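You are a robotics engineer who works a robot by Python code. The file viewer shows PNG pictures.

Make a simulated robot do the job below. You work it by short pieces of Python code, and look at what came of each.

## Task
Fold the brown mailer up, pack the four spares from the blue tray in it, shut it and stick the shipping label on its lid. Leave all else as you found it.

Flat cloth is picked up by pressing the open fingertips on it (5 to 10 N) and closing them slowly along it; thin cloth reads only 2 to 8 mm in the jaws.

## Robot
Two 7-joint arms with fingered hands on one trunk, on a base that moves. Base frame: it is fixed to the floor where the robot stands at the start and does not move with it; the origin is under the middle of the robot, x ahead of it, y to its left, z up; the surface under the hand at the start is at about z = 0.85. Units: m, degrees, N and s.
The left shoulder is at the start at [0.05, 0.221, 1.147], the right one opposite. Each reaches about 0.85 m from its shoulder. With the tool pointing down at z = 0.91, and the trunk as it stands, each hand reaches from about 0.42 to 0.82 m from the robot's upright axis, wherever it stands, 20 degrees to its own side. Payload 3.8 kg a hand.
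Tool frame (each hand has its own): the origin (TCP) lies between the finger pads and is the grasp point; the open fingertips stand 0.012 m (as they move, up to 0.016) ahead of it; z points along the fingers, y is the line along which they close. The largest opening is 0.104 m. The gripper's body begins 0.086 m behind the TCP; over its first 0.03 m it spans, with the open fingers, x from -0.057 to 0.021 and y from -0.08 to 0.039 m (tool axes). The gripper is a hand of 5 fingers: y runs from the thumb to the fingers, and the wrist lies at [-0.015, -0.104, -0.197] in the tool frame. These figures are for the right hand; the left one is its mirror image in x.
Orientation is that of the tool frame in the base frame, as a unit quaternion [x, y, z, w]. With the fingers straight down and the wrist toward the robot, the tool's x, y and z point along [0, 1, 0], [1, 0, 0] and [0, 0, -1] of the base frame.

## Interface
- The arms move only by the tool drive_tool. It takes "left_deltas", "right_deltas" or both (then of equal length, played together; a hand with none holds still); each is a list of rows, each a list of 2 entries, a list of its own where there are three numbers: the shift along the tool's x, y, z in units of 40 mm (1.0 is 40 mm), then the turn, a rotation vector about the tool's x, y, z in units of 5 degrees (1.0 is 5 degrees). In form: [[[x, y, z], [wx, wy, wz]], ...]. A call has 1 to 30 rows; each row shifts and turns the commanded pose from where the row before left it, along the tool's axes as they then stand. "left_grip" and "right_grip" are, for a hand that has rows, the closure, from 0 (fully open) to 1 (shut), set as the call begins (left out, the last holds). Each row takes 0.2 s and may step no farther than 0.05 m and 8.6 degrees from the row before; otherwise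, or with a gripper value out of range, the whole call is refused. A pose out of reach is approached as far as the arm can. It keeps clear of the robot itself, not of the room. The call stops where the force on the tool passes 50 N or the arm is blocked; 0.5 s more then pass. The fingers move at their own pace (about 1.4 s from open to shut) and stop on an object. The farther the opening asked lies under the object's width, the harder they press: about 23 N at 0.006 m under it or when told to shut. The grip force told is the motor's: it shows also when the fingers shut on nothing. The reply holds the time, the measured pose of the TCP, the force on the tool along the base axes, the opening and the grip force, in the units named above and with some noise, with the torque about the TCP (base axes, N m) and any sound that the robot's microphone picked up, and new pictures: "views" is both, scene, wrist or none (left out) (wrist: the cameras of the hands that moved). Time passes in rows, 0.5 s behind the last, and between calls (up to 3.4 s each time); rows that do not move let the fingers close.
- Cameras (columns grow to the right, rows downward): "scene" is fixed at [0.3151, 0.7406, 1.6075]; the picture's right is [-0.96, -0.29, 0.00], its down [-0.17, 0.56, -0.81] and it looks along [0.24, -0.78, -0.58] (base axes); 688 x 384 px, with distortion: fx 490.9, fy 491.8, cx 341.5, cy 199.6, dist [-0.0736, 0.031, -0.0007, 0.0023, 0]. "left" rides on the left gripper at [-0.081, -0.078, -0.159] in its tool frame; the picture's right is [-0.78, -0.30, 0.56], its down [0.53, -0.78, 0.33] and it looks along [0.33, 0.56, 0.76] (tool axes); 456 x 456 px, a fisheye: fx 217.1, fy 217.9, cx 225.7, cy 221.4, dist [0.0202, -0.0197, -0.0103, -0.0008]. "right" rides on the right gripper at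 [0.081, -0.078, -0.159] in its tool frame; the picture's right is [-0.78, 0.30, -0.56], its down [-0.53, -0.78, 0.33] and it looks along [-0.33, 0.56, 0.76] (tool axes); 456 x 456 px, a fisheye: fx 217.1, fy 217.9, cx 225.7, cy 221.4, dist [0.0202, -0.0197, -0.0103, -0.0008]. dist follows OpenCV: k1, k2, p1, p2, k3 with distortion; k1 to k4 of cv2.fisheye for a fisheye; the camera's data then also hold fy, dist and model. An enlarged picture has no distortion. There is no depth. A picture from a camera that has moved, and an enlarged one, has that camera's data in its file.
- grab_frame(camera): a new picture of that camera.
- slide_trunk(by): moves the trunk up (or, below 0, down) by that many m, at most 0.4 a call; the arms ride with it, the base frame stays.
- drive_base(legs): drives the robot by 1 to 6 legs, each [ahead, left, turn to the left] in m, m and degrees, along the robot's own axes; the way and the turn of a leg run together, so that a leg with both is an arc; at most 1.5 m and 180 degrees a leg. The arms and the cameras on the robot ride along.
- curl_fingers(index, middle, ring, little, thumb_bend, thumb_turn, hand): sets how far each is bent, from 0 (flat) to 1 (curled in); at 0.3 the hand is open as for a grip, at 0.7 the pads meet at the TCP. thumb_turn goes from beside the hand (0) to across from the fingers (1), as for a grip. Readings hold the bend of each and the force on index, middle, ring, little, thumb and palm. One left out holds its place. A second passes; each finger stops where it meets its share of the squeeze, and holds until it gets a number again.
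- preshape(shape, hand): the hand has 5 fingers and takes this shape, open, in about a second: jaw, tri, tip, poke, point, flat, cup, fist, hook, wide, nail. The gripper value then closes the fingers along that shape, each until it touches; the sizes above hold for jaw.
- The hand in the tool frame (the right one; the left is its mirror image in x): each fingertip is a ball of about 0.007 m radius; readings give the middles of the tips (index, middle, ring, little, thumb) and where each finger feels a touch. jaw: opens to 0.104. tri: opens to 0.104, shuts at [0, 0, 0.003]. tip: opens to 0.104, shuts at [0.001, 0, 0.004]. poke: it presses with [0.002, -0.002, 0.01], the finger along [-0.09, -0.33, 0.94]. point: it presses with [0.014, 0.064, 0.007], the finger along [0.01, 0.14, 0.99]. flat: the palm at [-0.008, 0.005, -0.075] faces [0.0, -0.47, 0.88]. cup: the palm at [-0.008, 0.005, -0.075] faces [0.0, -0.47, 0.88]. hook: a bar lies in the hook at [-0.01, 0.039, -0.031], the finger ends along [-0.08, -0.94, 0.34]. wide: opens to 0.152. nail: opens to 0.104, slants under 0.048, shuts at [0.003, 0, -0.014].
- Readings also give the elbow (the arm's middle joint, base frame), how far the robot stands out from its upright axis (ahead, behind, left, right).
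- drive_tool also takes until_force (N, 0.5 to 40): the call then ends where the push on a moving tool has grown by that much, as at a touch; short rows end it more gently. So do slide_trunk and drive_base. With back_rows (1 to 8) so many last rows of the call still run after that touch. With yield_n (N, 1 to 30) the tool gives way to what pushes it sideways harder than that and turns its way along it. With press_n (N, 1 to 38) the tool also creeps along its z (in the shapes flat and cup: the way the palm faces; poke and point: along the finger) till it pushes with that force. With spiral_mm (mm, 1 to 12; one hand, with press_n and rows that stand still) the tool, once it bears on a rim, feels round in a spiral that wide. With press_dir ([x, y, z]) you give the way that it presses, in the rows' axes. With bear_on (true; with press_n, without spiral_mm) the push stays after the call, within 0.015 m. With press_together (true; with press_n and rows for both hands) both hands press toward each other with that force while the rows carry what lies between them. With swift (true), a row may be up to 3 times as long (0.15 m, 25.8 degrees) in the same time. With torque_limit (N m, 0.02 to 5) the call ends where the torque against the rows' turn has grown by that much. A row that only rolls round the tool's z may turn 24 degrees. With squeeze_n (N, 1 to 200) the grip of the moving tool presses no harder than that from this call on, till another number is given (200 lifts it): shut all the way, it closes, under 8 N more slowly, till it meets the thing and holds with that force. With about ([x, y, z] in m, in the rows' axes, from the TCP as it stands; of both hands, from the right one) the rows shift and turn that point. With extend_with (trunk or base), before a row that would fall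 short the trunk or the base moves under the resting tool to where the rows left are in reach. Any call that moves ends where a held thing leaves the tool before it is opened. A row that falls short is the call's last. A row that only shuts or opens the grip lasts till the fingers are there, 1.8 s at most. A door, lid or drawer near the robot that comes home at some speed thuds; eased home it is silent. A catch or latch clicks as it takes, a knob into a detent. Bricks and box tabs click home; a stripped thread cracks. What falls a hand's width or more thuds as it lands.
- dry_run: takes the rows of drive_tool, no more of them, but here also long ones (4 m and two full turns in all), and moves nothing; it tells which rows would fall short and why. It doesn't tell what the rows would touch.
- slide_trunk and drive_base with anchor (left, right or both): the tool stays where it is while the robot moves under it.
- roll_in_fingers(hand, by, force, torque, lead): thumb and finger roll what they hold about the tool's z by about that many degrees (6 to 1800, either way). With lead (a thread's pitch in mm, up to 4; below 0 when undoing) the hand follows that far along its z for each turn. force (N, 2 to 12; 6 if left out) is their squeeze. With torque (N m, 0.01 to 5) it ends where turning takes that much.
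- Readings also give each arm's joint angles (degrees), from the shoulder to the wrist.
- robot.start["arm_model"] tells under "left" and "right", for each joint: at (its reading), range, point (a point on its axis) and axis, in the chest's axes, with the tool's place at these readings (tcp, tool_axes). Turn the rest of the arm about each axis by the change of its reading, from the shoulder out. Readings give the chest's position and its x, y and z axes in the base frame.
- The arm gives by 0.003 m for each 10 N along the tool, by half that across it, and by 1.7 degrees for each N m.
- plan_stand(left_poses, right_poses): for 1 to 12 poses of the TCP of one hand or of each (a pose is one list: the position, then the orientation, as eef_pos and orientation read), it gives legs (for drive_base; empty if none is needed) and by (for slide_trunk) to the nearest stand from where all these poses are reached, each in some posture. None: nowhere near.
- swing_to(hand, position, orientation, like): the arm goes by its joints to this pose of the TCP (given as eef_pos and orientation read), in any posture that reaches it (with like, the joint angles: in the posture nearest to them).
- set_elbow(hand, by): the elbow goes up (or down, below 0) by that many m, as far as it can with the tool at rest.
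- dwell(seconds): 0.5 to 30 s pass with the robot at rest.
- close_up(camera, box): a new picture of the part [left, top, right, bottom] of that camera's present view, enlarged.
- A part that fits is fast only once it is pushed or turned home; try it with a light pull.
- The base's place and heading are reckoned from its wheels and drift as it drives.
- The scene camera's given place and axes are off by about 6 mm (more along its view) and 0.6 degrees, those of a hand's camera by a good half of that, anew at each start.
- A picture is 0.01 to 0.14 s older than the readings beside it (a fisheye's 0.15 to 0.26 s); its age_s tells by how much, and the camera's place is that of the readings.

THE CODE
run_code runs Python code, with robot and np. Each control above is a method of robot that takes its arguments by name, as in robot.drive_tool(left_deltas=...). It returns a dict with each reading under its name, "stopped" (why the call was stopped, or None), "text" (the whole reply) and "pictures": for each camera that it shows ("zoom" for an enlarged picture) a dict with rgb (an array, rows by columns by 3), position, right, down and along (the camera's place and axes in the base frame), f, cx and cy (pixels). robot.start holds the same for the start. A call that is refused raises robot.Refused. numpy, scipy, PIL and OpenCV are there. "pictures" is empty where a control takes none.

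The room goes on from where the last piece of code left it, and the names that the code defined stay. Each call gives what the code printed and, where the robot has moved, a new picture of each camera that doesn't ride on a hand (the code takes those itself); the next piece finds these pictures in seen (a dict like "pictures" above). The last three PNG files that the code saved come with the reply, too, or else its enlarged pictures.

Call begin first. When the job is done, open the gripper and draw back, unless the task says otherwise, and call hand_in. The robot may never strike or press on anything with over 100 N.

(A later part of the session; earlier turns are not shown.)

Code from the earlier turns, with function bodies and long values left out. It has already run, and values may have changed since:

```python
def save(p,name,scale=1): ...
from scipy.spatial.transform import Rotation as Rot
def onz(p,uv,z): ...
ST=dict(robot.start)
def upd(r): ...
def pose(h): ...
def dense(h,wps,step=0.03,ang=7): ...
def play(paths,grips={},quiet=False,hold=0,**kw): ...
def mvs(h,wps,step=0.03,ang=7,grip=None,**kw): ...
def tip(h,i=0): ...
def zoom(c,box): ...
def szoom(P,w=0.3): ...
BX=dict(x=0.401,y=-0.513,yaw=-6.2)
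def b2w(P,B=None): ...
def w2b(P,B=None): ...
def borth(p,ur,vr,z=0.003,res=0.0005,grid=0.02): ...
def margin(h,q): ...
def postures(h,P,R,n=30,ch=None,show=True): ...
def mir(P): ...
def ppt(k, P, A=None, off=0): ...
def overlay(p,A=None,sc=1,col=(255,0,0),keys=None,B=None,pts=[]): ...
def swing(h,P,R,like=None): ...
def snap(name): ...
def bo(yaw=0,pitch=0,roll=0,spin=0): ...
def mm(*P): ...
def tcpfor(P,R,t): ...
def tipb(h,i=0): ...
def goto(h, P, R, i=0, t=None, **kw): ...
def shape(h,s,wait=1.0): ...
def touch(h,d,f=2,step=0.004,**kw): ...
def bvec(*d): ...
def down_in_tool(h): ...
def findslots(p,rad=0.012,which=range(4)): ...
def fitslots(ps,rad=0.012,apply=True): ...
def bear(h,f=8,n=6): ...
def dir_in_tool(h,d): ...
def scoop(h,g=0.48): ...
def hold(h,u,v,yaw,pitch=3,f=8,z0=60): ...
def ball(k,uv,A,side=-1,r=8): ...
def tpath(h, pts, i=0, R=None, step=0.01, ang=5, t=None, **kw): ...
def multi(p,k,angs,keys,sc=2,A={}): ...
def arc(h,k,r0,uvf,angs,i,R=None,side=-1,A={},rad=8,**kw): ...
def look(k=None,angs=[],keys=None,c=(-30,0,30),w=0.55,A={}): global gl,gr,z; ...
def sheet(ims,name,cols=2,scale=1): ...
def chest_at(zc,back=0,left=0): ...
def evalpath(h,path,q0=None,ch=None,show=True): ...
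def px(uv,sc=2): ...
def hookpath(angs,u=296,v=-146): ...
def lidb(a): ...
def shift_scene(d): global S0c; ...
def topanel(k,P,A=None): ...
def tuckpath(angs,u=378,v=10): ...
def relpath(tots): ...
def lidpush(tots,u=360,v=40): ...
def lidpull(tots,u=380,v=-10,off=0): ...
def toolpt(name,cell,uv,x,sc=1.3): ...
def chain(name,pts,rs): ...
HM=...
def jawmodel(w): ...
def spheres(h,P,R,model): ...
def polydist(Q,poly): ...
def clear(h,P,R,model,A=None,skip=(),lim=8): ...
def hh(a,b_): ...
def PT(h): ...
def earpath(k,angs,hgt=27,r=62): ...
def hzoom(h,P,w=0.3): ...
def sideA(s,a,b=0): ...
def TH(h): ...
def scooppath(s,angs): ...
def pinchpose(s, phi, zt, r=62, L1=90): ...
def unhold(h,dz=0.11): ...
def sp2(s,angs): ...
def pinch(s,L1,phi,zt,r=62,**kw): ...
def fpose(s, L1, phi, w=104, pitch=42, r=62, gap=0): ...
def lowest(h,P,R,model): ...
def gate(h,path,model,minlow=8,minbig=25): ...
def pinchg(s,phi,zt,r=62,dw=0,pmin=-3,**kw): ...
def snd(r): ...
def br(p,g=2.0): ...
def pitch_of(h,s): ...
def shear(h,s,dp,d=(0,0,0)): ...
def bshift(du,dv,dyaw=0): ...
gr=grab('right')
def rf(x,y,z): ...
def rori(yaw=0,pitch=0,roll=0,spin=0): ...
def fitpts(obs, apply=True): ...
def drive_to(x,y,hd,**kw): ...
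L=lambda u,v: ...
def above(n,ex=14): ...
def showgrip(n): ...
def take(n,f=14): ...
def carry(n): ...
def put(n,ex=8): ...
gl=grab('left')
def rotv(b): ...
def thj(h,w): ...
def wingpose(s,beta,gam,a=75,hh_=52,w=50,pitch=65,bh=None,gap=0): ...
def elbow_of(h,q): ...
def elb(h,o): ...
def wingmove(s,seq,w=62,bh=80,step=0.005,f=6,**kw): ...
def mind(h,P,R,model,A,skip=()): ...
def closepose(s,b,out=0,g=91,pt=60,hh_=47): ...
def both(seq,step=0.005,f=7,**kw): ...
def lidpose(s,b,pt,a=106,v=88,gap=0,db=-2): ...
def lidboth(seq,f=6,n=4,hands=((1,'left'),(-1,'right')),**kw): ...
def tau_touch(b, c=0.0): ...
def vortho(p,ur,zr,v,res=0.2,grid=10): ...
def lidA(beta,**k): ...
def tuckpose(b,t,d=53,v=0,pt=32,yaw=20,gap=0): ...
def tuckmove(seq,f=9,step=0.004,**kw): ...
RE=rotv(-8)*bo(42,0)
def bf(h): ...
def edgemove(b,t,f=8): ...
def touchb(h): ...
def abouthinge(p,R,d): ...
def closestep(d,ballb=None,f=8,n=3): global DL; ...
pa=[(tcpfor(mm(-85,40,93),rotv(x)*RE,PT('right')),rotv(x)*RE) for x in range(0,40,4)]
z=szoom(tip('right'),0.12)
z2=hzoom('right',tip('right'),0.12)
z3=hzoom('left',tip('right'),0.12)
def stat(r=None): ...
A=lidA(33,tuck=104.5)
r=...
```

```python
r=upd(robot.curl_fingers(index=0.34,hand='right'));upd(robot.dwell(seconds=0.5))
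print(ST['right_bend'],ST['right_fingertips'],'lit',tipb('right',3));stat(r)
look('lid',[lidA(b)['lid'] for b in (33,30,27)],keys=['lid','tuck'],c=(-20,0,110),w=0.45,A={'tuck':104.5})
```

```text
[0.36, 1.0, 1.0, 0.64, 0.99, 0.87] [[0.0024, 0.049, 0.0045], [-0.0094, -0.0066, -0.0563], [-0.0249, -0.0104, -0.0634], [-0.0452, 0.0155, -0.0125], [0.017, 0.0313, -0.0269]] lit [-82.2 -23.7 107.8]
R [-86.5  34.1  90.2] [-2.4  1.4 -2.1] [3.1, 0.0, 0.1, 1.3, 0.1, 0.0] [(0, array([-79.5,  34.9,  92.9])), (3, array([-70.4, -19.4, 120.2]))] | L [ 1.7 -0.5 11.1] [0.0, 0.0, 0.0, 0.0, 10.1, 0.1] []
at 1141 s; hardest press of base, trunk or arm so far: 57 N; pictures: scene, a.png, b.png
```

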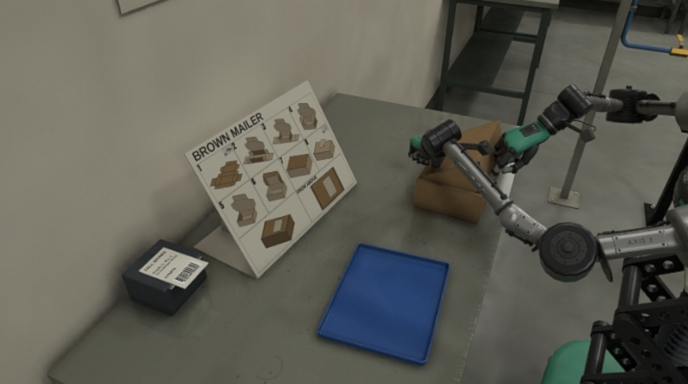

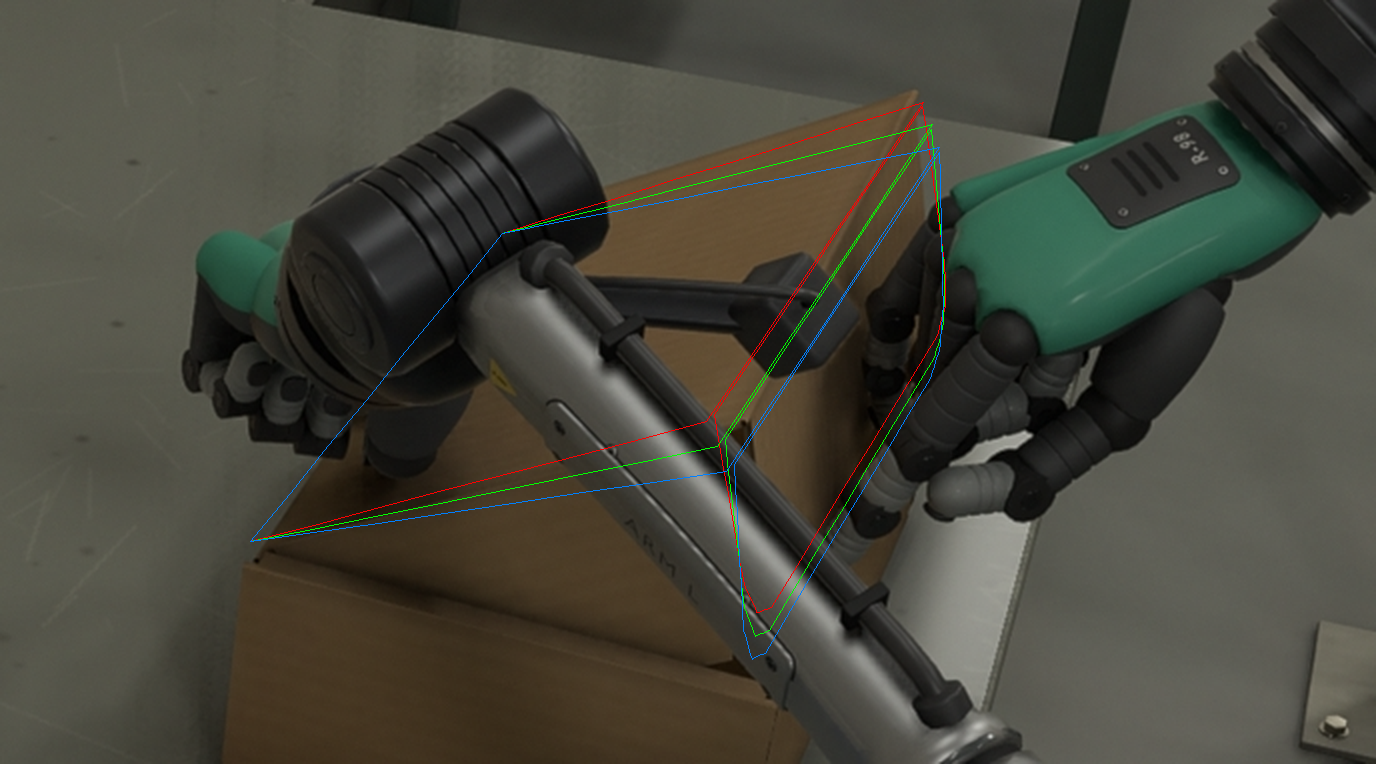

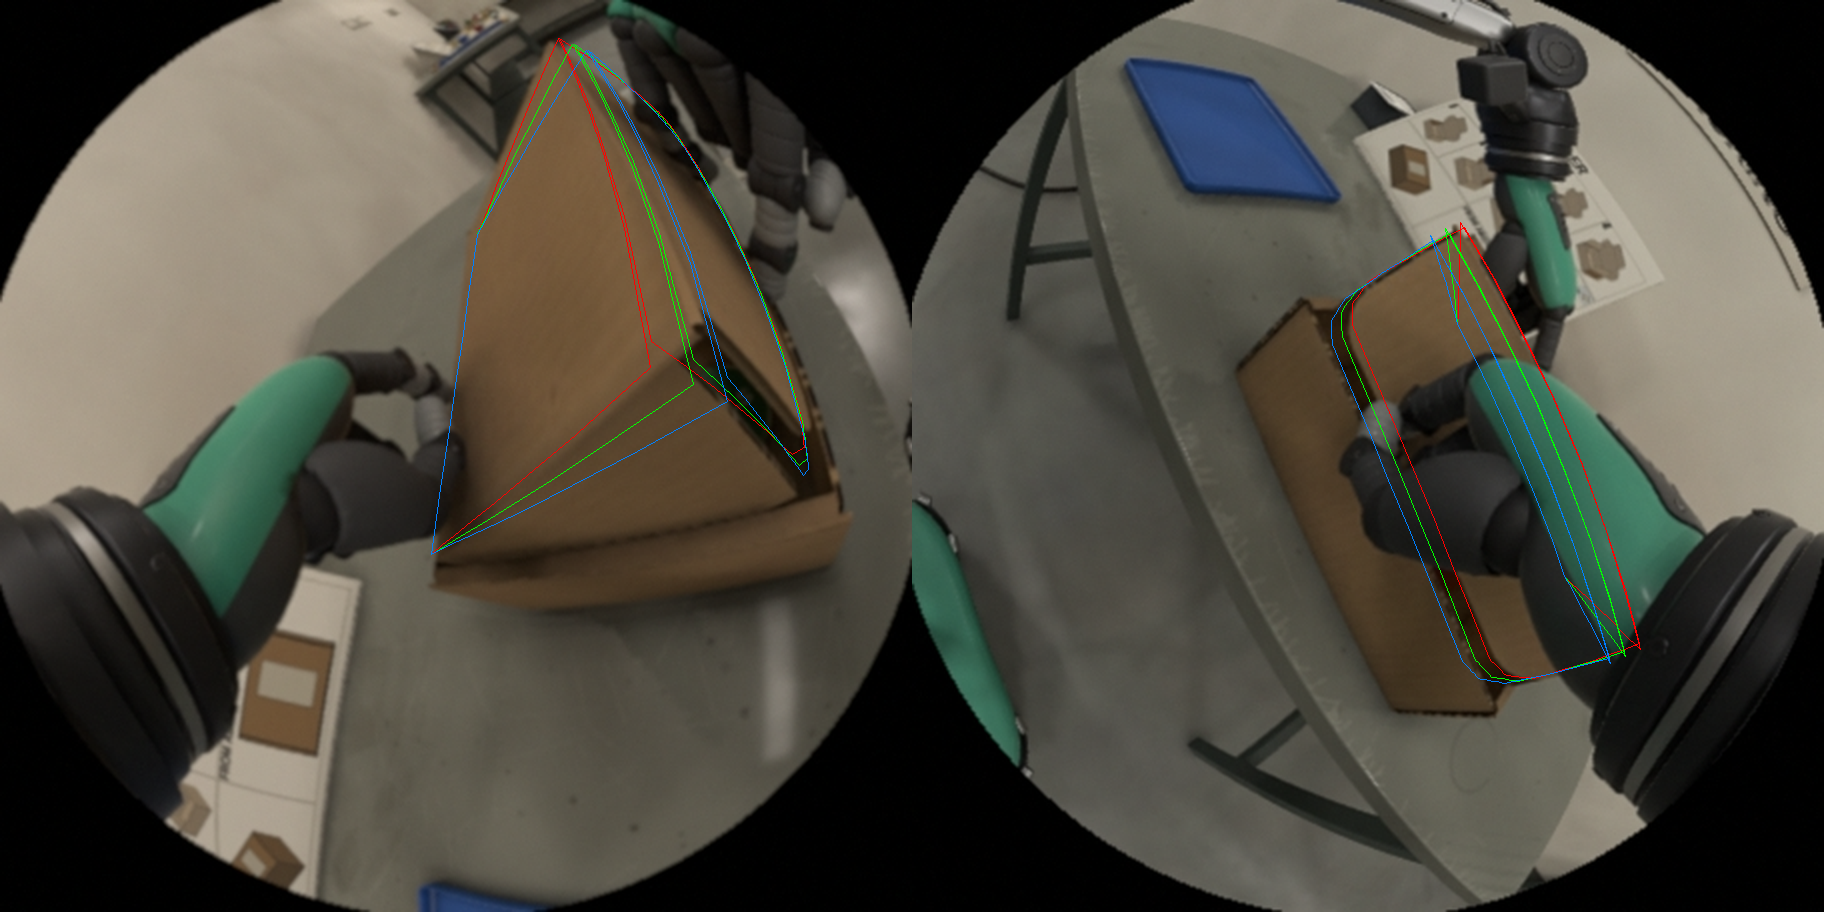

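```python
def bp(pic,xy,zmm,sc=2): return (w2b(onz(pic,np.array(xy)/sc,0.85+zmm/1000))*1000).round(1)
for a,b_ in (((228,559),(244,566)),((752,709),(777,706))):
    print(bp(z,a,82.5),bp(z,b_,82.5))
print('right cam',bp(gr,(1238-912,372),0),bp(gr,(1395-912,712),0),bp(gr,(1303-912,299),82.5),bp(gr,(1494-912,715),82.5))
print('left cam',bp(gl,(433,587),82.5),bp(gl,(850,513),82.5))
```

```text
[ 80.2 126.3  82.5] [ 74.3 127.4  82.5]
[-84.9 121.7  82.5] [-90.8 116.5  82.5]
right cam [-84.8 118.4   0. ] [ -70. -137.    0.] [-87.7 119.1  82.5] [ -72.  -134.2   82.5]
left cam [ 73.1 128.7  82.5] [-90.1 117.6  82.5]
at 1141 s; hardest press of base, trunk or arm so far: 57 N; pictures: none, as the robot has not moved
```

```python
c=mm(2.5,-3,0);BX.update(x=c[0],y=c[1],yaw=BX['yaw']+3.5)
stat()
look('lid',[lidA(b)['lid'] for b in (33,30)],keys=['lid','tuck','F','L1'],c=(-20,0,110),w=0.45,A={'tuck':104.5})
print(tipb('right',3),touchb('left'),ST['right_bend'])
```

```text
R [-86.6  42.5  90.2] [-2.3  1.5 -2.1] [3.1, 0.0, 0.1, 1.3, 0.1, 0.0] [(0, array([-79.5,  42.8,  92.9])), (3, array([-73.7, -11.9, 120.2]))] | L [ 1.6 -0.6 11.1] [0.0, 0.0, 0.0, 0.0, 10.1, 0.1] 
[-85.8 -15.5 107.8] [(4, array([ 43. ,  82.5, 104.1]))] [0.36, 1.0, 1.0, 0.64, 0.99, 0.87]
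at 1141 s; hardest press of base, trunk or arm so far: 57 N; pictures: a.png, b.png
```

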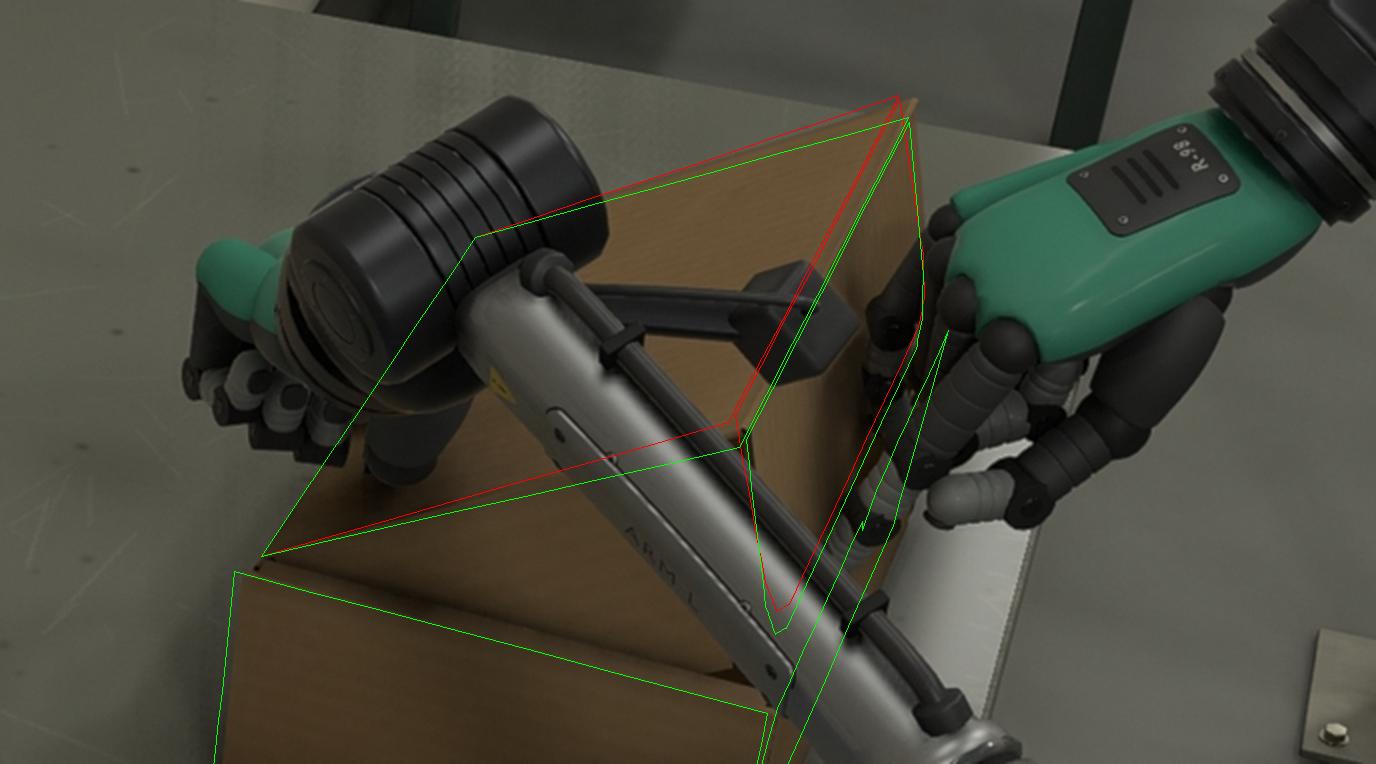

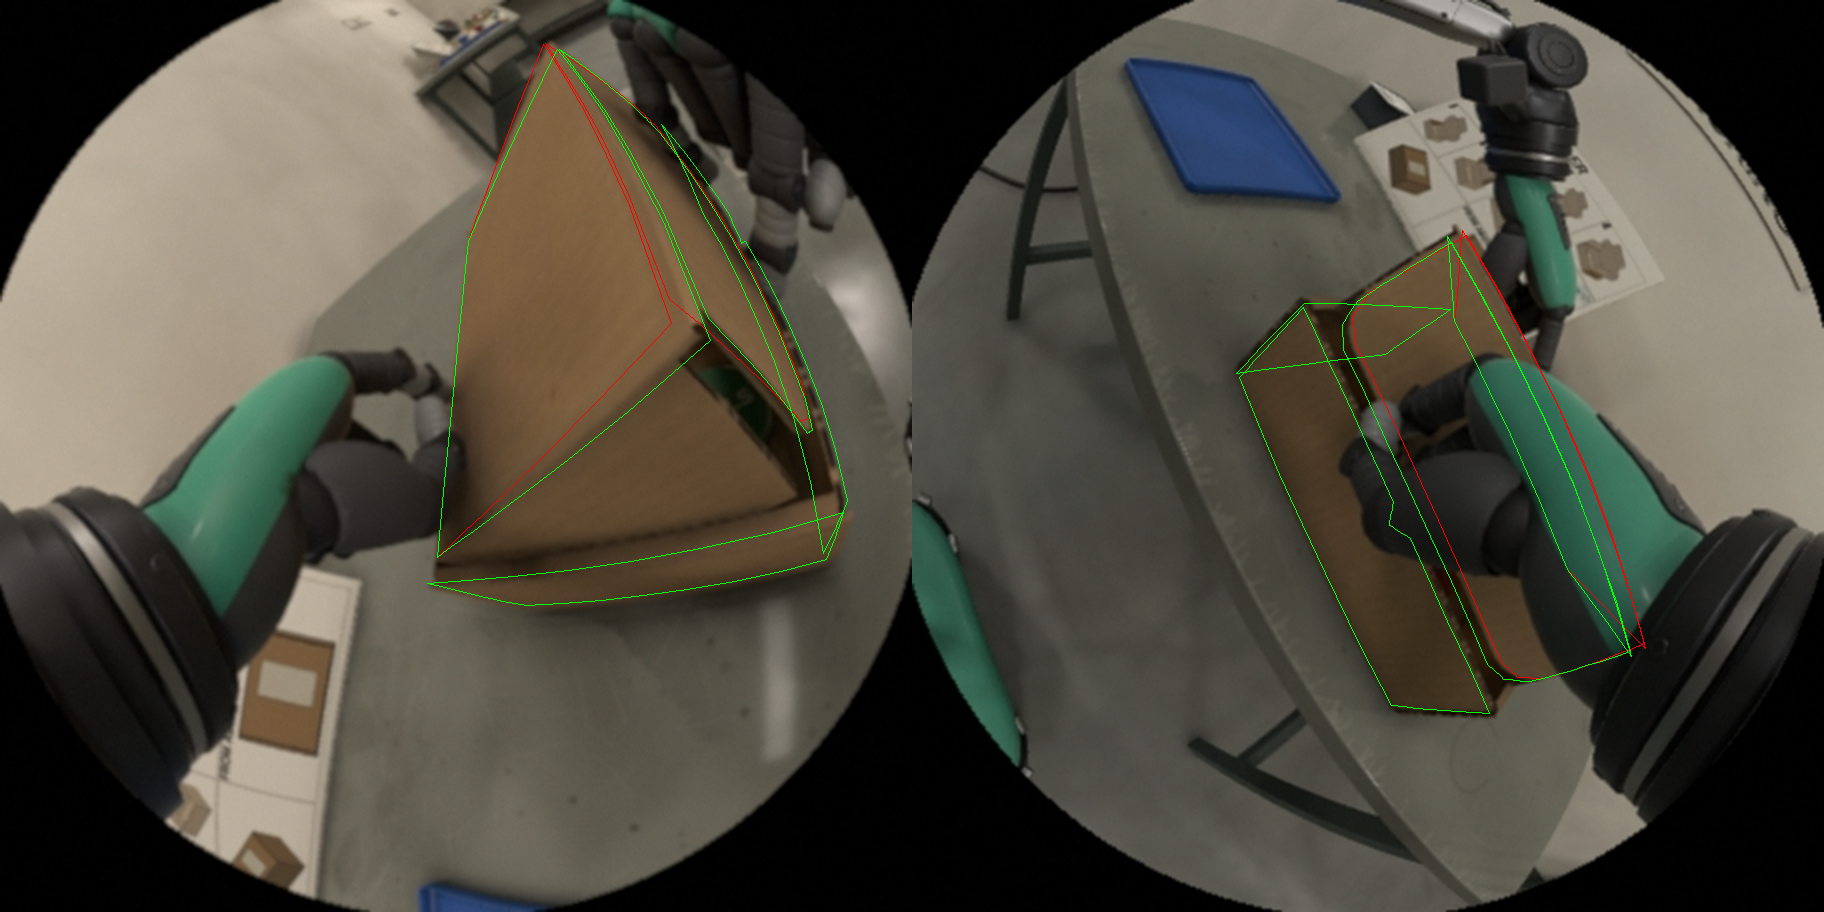

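```python
bshift(-1,0)
for b in (0.625,0.61):
    r=upd(robot.curl_fingers(little=b,hand='right'));upd(robot.dwell(seconds=0.5))
    print(ST['right_bend'],'lit',tipb('right',3));stat(r)
    if ST['right_finger forces'][0]<0.4:break
look('lid',[lidA(b)['lid'] for b in (32,29)],keys=['lid','tuck','F','L1'],c=(-20,0,110),w=0.45,A={'tuck':105})
```

```text
[0.36, 1.0, 1.0, 0.63, 0.99, 0.87] lit [-82.9 -13.1 108.4]
R [-85.1  42.8  90.6] [-2.3 -0.1 -0.5] [1.1, 0.0, 0.0, 1.3, 0.1, 0.0] [(0, array([-76.7,  42.5,  86.8])), (3, array([-72. , -10.1, 122. ]))] | L [ 1.3 -1.7  6.4] [2.9, 0.1, 0.0, 0.0, 3.4, 0.0] []
[0.36, 1.0, 1.0, 0.62, 0.99, 0.87] lit [-83.7 -11.7 108.6]
R [-83.9  43.5  90.1] [-2.1  0.2 -0.5] [1.2, 0.0, 0.0, 0.9, 0.1, 0.0] [(0, array([-75.7,  42.8,  87.3])), (3, array([-71.1,  -9.3, 123.2]))] | L [ 1.9 -0.3  5.4] [5.9, 0.0, 0.1, 0.0, 0.0, 0.1] []
at 1145 s; hardest press of base, trunk or arm so far: 57 N; pictures: scene, a.png, b.png
```

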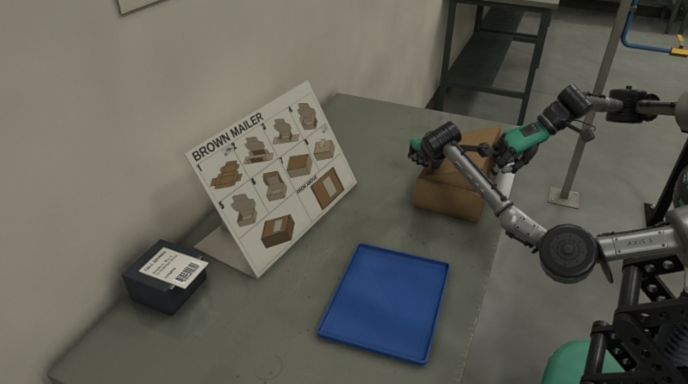

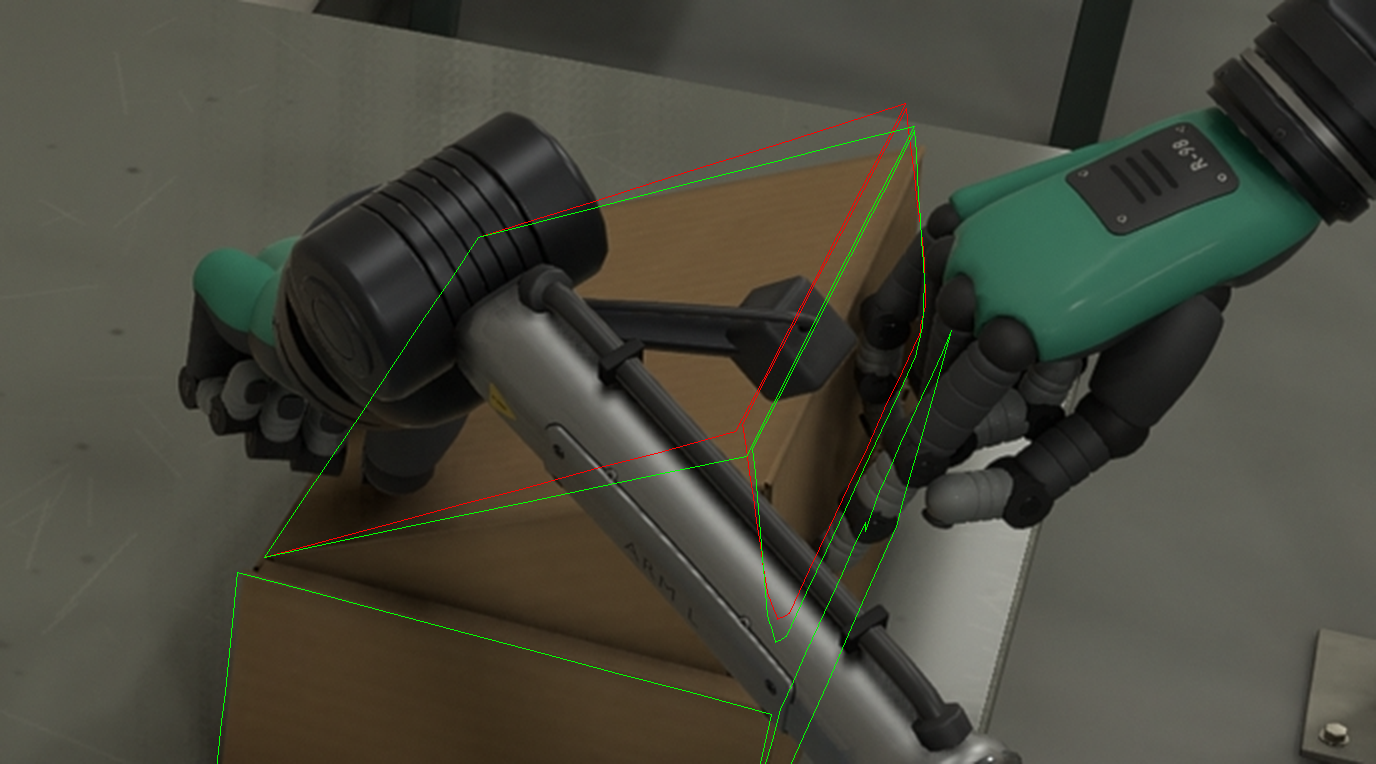

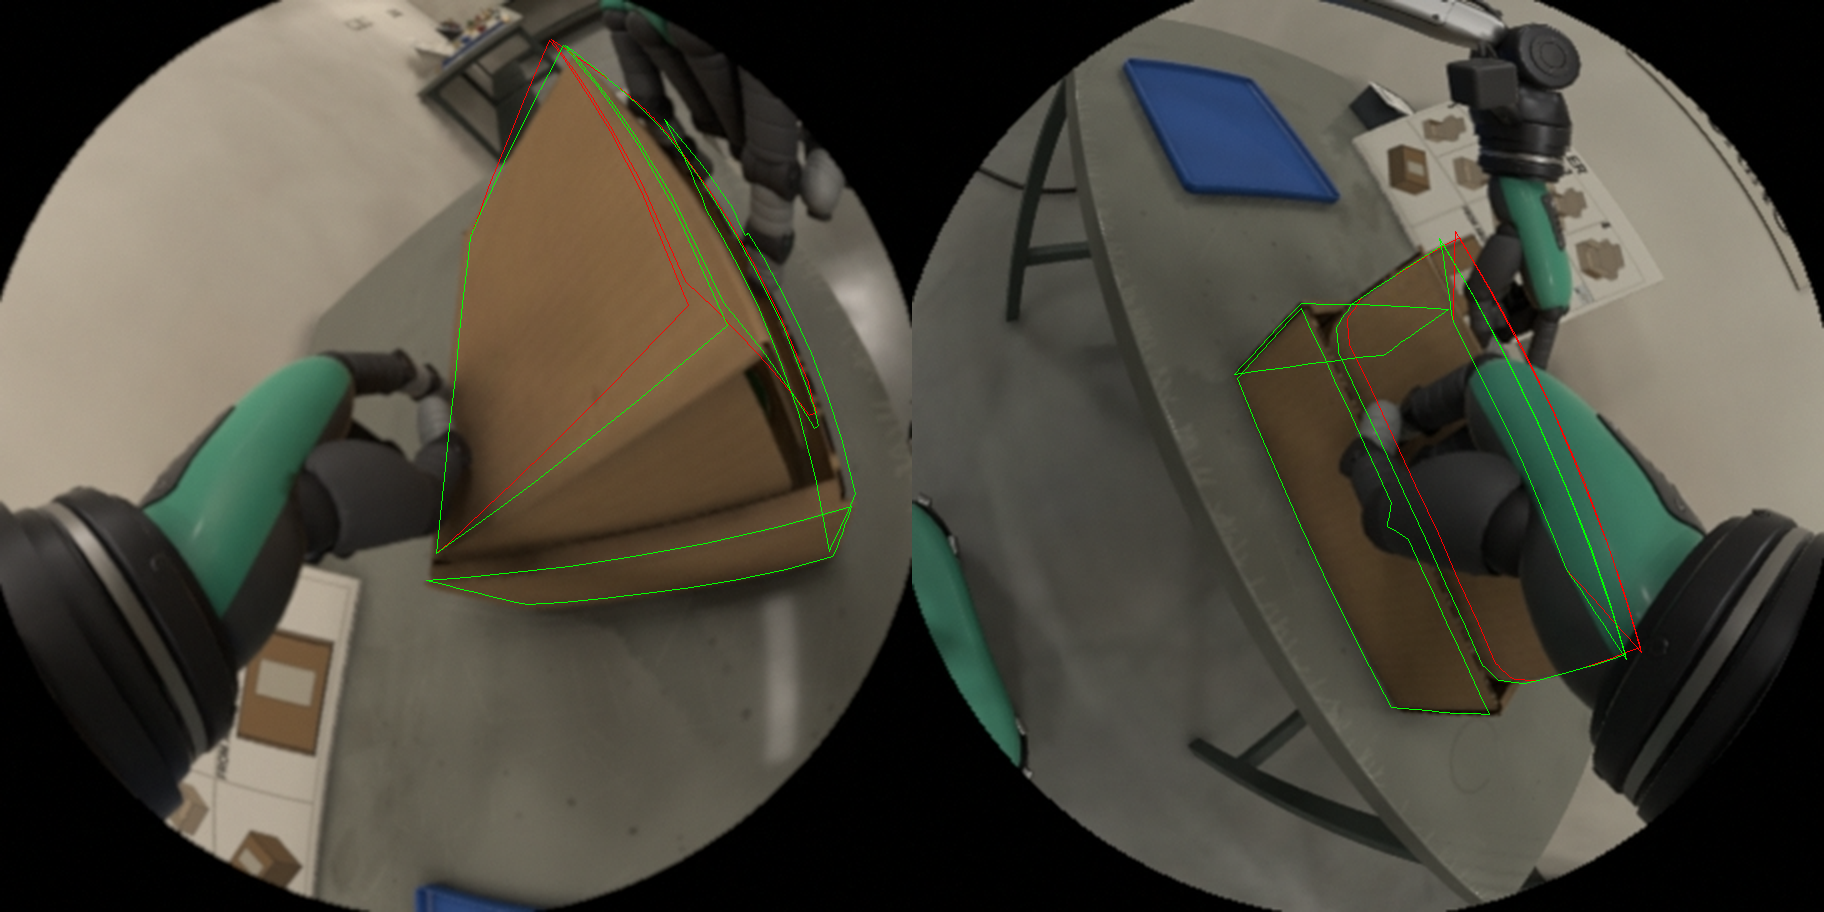

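```python
r=upd(robot.curl_fingers(little=0.72,hand='right'));stat(r)
closestep(11);closestep(14.5)
look('lid',[lidA(b)['lid'] for b in (25,22,19)],keys=['lid','tuck'],c=(-20,0,110),w=0.45,A={'tuck':105})
```

```text
R [-83.9  43.4  90.1] [-1.8  0.2  0.1] [1.8, 0.1, 0.0, 0.0, 0.1, 0.0] [(0, array([-76. ,  42.9,  87.3]))] | L [ 1.8 -0.8  6. ] [6.2, 0.0, 0.0, 0.0, 0.1, 0.0] []
11 R [-84.1  43.   91.3] [-1.7  0.5  0.1] [(0, array([-75.8,  42.6,  87.1]))] | L [ 3.  -2.1  4.2] [4.9, 0.0, 0.0, 0.0, 0.0, 0.0] [(0, array([72.4, 28.5, 86.7]))] []
14.5 R [-84.2  43.1  91.2] [-1.6  0.4  0. ] [(0, array([-77. ,  42.2,  87.4]))] | L [ 2.1 -0.9  5.3] [4.5, 0.0, 0.0, 0.0, 1.0, 0.0] [(0, array([73.1, 34.8, 85.6])), (4, array([43.5, 86.2, 99.7]))] []
at 1149 s; hardest press of base, trunk or arm so far: 57 N; pictures: scene, a.png, b.png
```

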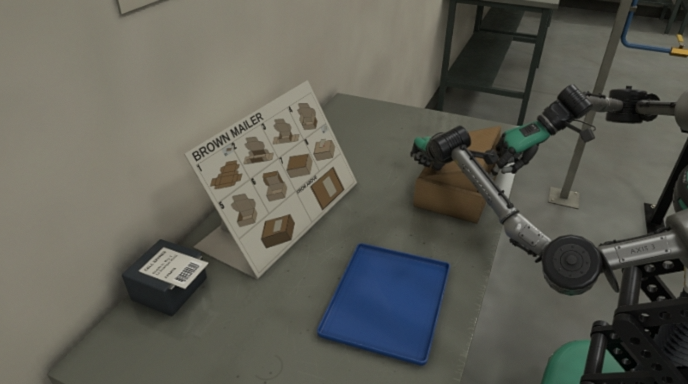

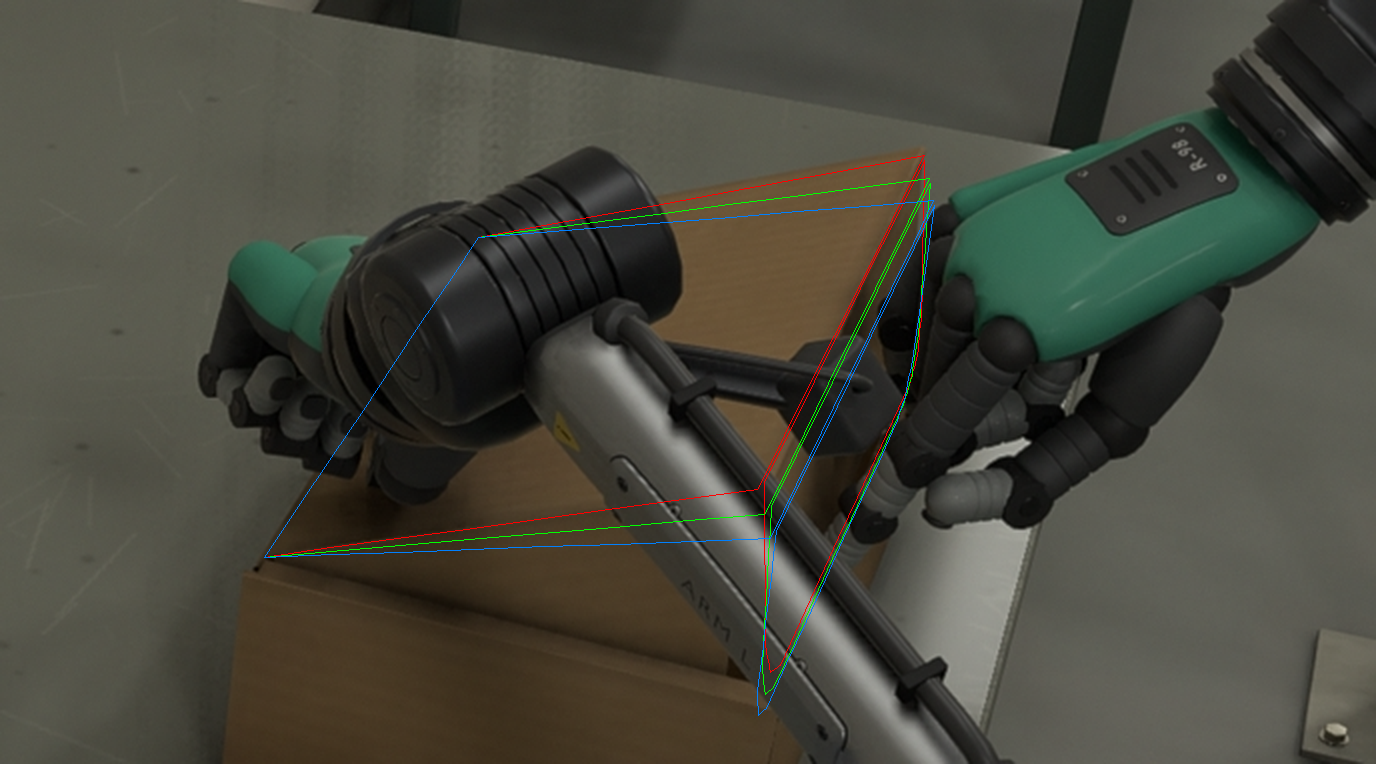

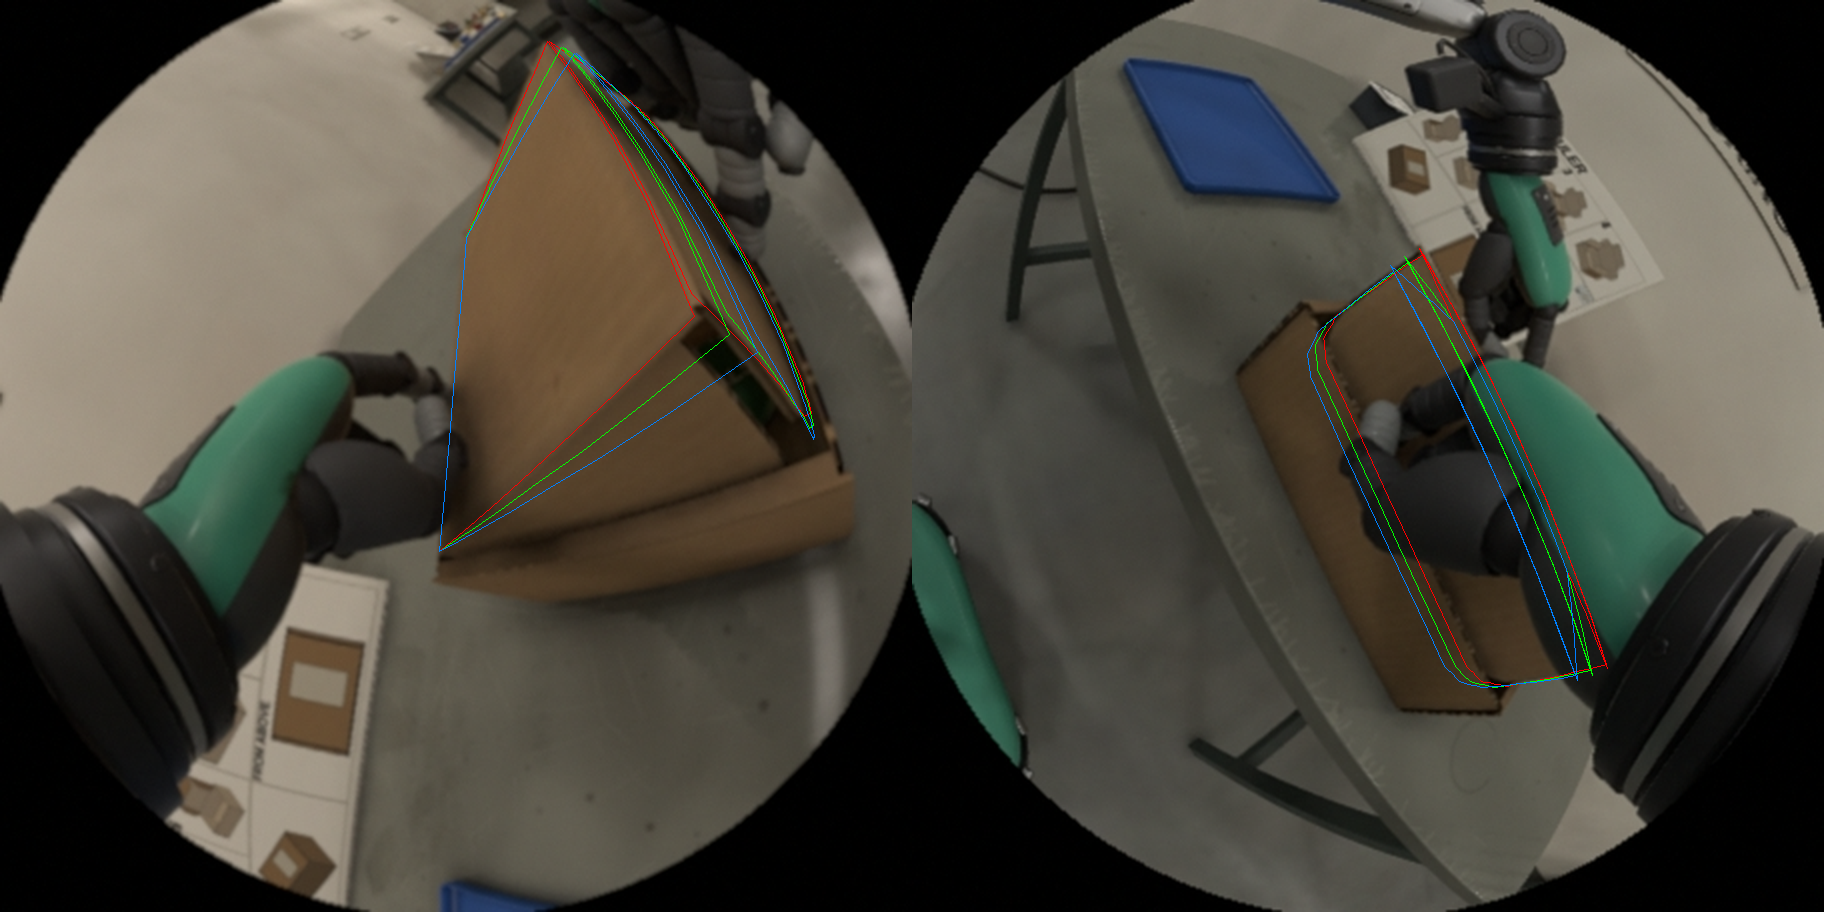

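```python
closestep(18);closestep(21)
p,R=pose('right');pa=dense('right',[(p+bvec(-3,0,3),R),(p+bvec(-14,6,14),R)],0.003,4);evalpath('right',pa)
r=play({'right':pa},until_force=6,quiet=True);upd(robot.dwell(seconds=0.6));stat(r)
look('lid',[lidA(b)['lid'] for b in (25,22,19)],keys=['lid','tuck'],c=(-20,0,110),w=0.45,A={'tuck':101})
```

```text
18 R [-82.8  42.7  90. ] [-1.8  0.1 -0.7] [(0, array([-75.3,  41.9,  85.6]))] | L [4.  0.7 4.9] [1.4, 0.0, 0.1, 0.0, 4.8, 0.0] [(0, array([71.2, 34.2, 87. ])), (4, array([40.6, 84.2, 98.3]))] []
21 R [-83.3  42.5  90.3] [-2.1 -0.4 -0.9] [(0, array([-75.8,  41.4,  85.2]))] | L [3.4 0.3 5.1] [0.4, 0.0, 0.0, 0.0, 5.5, 0.0] [(0, array([70.8, 33.6, 85.9])), (4, array([39.2, 85.7, 95.7]))] []
  maxerr 0.000 minmargin 20 first [ 69.  40. -60. 122.  49. -74.  29.] last [ 70.  39. -59. 124.  49. -77.  31.] err 
R [-95.2  49.7 103.3] [0.2 0.2 0. ] [0.0, 0.1, 0.0, 0.0, 0.1, 0.0] [(0, array([-90.2,  47.8,  98.1]))] | L [2.  0.6 4.5] [1.1, 0.0, 0.1, 0.0, 3.3, 0.0] []
at 1155 s; hardest press of base, trunk or arm so far: 57 N; pictures: scene, a.png, b.png
```

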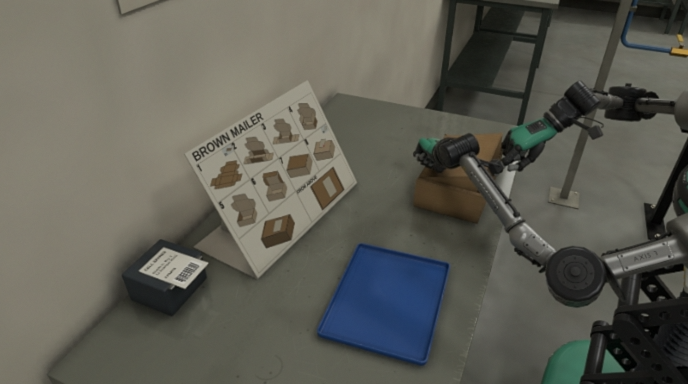

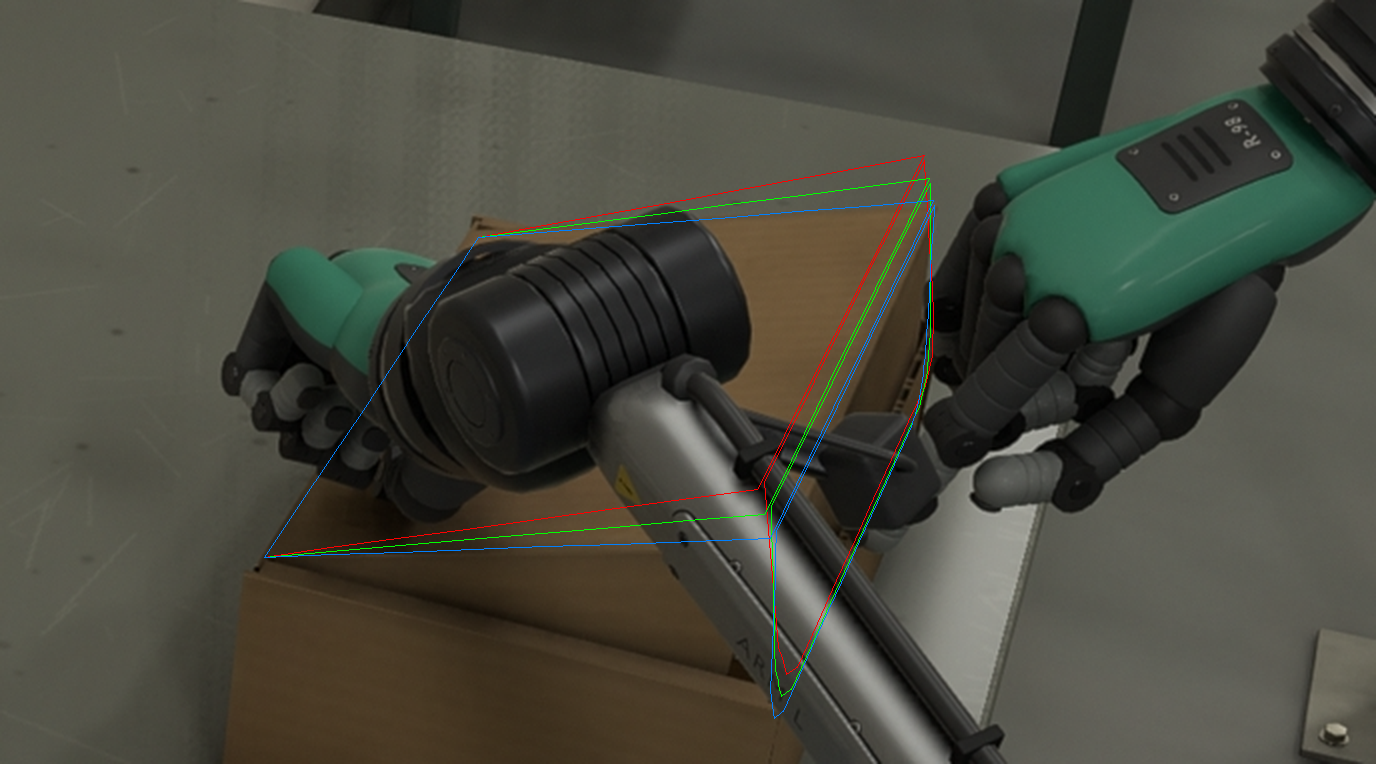

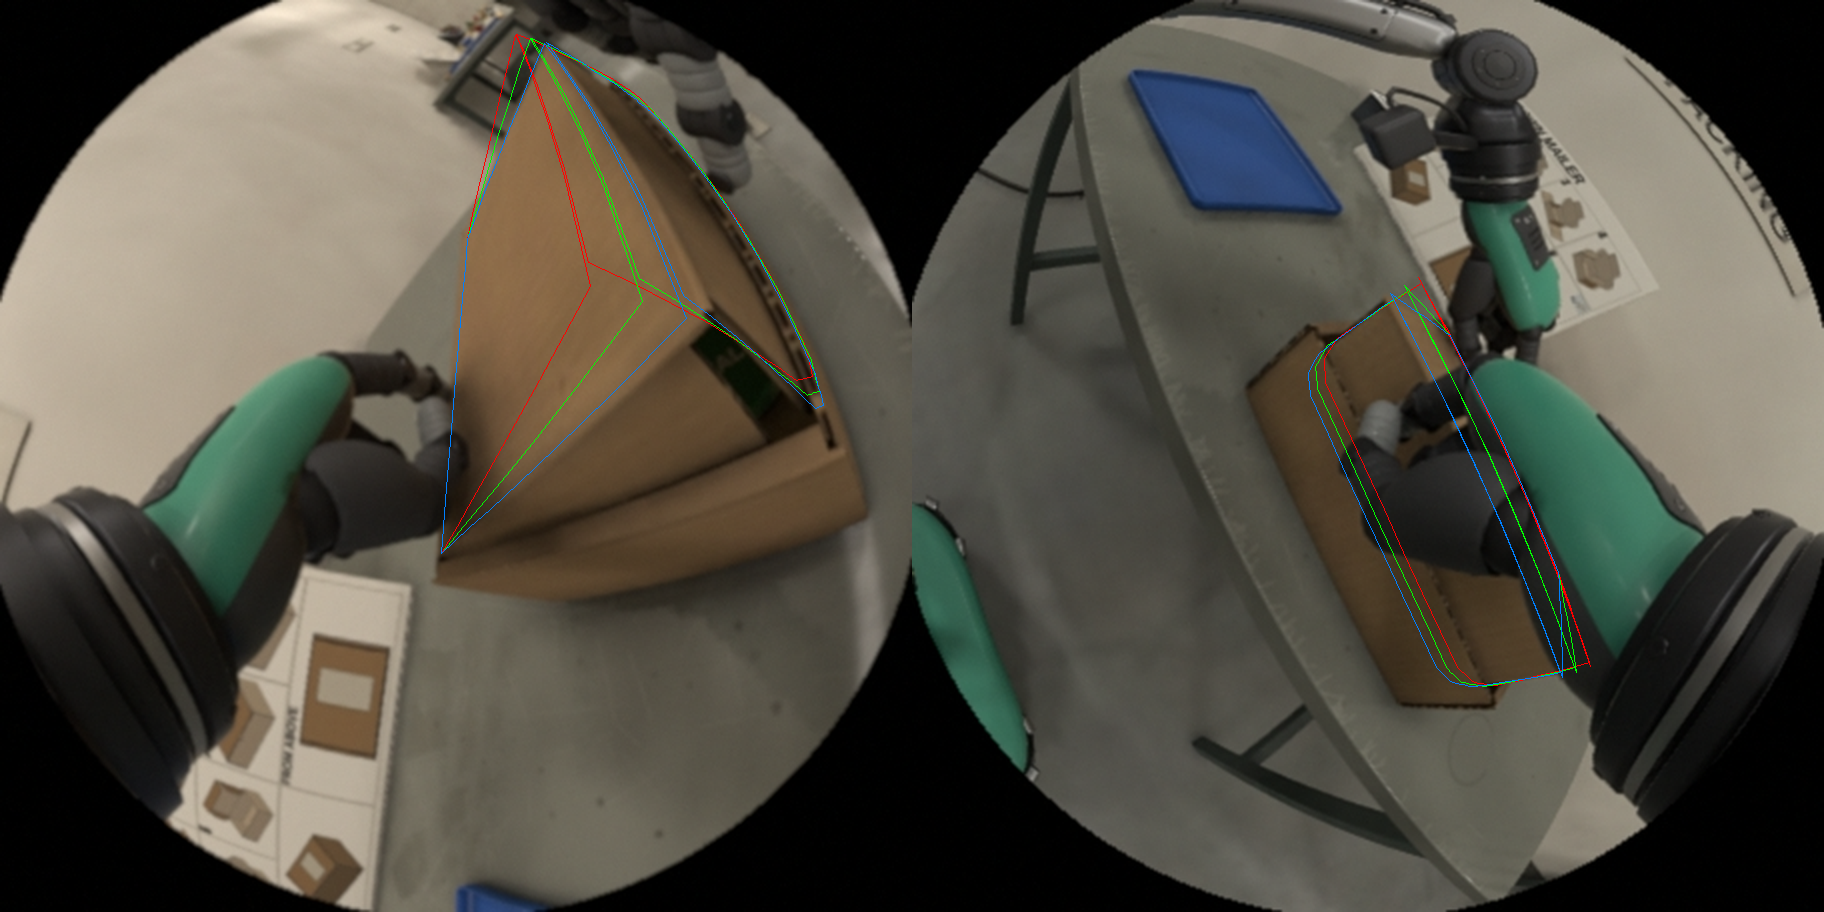

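```python
A=lidA(17.5,tuck=101);p,R=pose('right')
RP=bo(40,0)
w=[(p+bvec(-5,0,55),R),(tcpfor(mm(-55,-5,160),RP,PT('right')),RP)]
pa=dense('right',w,0.012,4);evalpath('right',pa)
print([hh(('left',*pose('left'),'point'),('right',P,Q,'point')) for P,Q in pa[::2]])
print([clear('right',P,Q,'point',A) for P,Q in pa])
pa2=[(tcpfor(ball('lid',(162+141,-5),lidA(b),-1,7),RP,PT('right')),RP) for b in np.arange(18,-2,-2)]
evalpath('right',pa2);print([hh(('left',*pose('left'),'point'),('right',P,Q,'point')) for P,Q in pa2[::3]])
print([clear('right',P,Q,'point',lidA(b,tuck=95),lim=12) for (P,Q),b in zip(pa2,np.arange(18,-2,-2))][::3])
```

```text
maxerr 0.000 minmargin 19 first [ 71.  39. -59. 125.  51. -77.  31.] last [ 77.  43. -51. 110.  72. -81.  14.] err 
['camE/idx1 69', 'camE/idx2 64', 'camE/idxE 59', 'camE/idxE 76', 'camE/idxE 95', 'idx0/idxE 104', 'idx0/idxE 106']
[[], [], [], [], [], [], [], [], [], [], [], [], []]
  maxerr 0.000 minmargin 30 first [ 75.  44. -54. 111.  70. -77.  14.] last [ 70.  47. -56. 114.  67. -73.  15.] err 
['idx0/idxE 105', 'idx0/idxE 110', 'thumbE/idxE 115', 'thumbE/idxE 117']
[['lid-idxE -0', 'tuck-idxE 11'], ['lid-idxE -0', 'tuck-idxE 11'], ['lid-idxE 0', 'tuck-idxE 11'], ['lid-idxE 0', 'tuck-idxE 11']]
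at 1155 s; hardest press of base, trunk or arm so far: 57 N; pictures: none, as the robot has not moved
```

```python
play({'right':dense('right',w[:1],0.012,4)},quiet=True)
shape('right','point',0.5);print(ST['right_fingertips'][0],ST['right_bend'])
mvs('right',w[1:],step=0.015,ang=5,quiet=True);stat()
pa=dense('right',[(tcpfor(ball('lid',(162+141,-5),lidA(b),-1,7),RP,PT('right')),RP) for b in (20,17,14,11,8)],0.004,4)
r=play({'right':pa},until_force=8,quiet=True);upd(robot.dwell(seconds=0.6));stat(r)
pa=dense('right',[(tcpfor(ball('lid',(162+141,-5),lidA(b),-1,7),RP,PT('right')),RP) for b in (6,4,2)],0.003,4)
r=play({'right':pa},until_force=8,quiet=True);upd(robot.dwell(seconds=0.6));stat(r)
look('lid',[lidA(b)['lid'] for b in (4,0)],keys=['lid'],c=(-20,0,80),w=0.45,A={'tuck':92})
```

```text
[0.0139, 0.0619, 0.0001] [0.29, 1.0, 1.0, 1.0, 0.99, 0.87]
R [-55.8  -4.9 159.9] [ 0.2  0.  -0.1] [0.1, 0.0, 0.0, 0.0, 0.0, 0.0] [(0, array([-50. , -23.2, 149.5]))] | L [1.1 0.4 4.1] [2.1, 0.0, 0.1, 0.1, 1.7, 0.0] 
R [-58.8  -5.4 113.5] [0.5 0.1 2. ] [2.2, 0.0, 0.0, 0.0, 0.1, 0.0] [(0, array([-60.3,  -6.3, 108.9]))] | L [0.4 0.4 1.7] [1.9, 0.0, 0.1, 0.1, 0.0, 0.0] []
R [-63.7  -5.9  94. ] [0.5 0.2 1.8] [1.5, 0.0, 0.0, 0.0, 0.1, 0.0] [(0, array([-62.5,  -5.3,  88. ]))] | L [ 0.2 -0.   1. ] [1.0, 0.1, 0.0, 0.0, 0.1, 0.1] []
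at 1167 s; hardest press of base, trunk or arm so far: 57 N; pictures: scene, a.png, b.png
```

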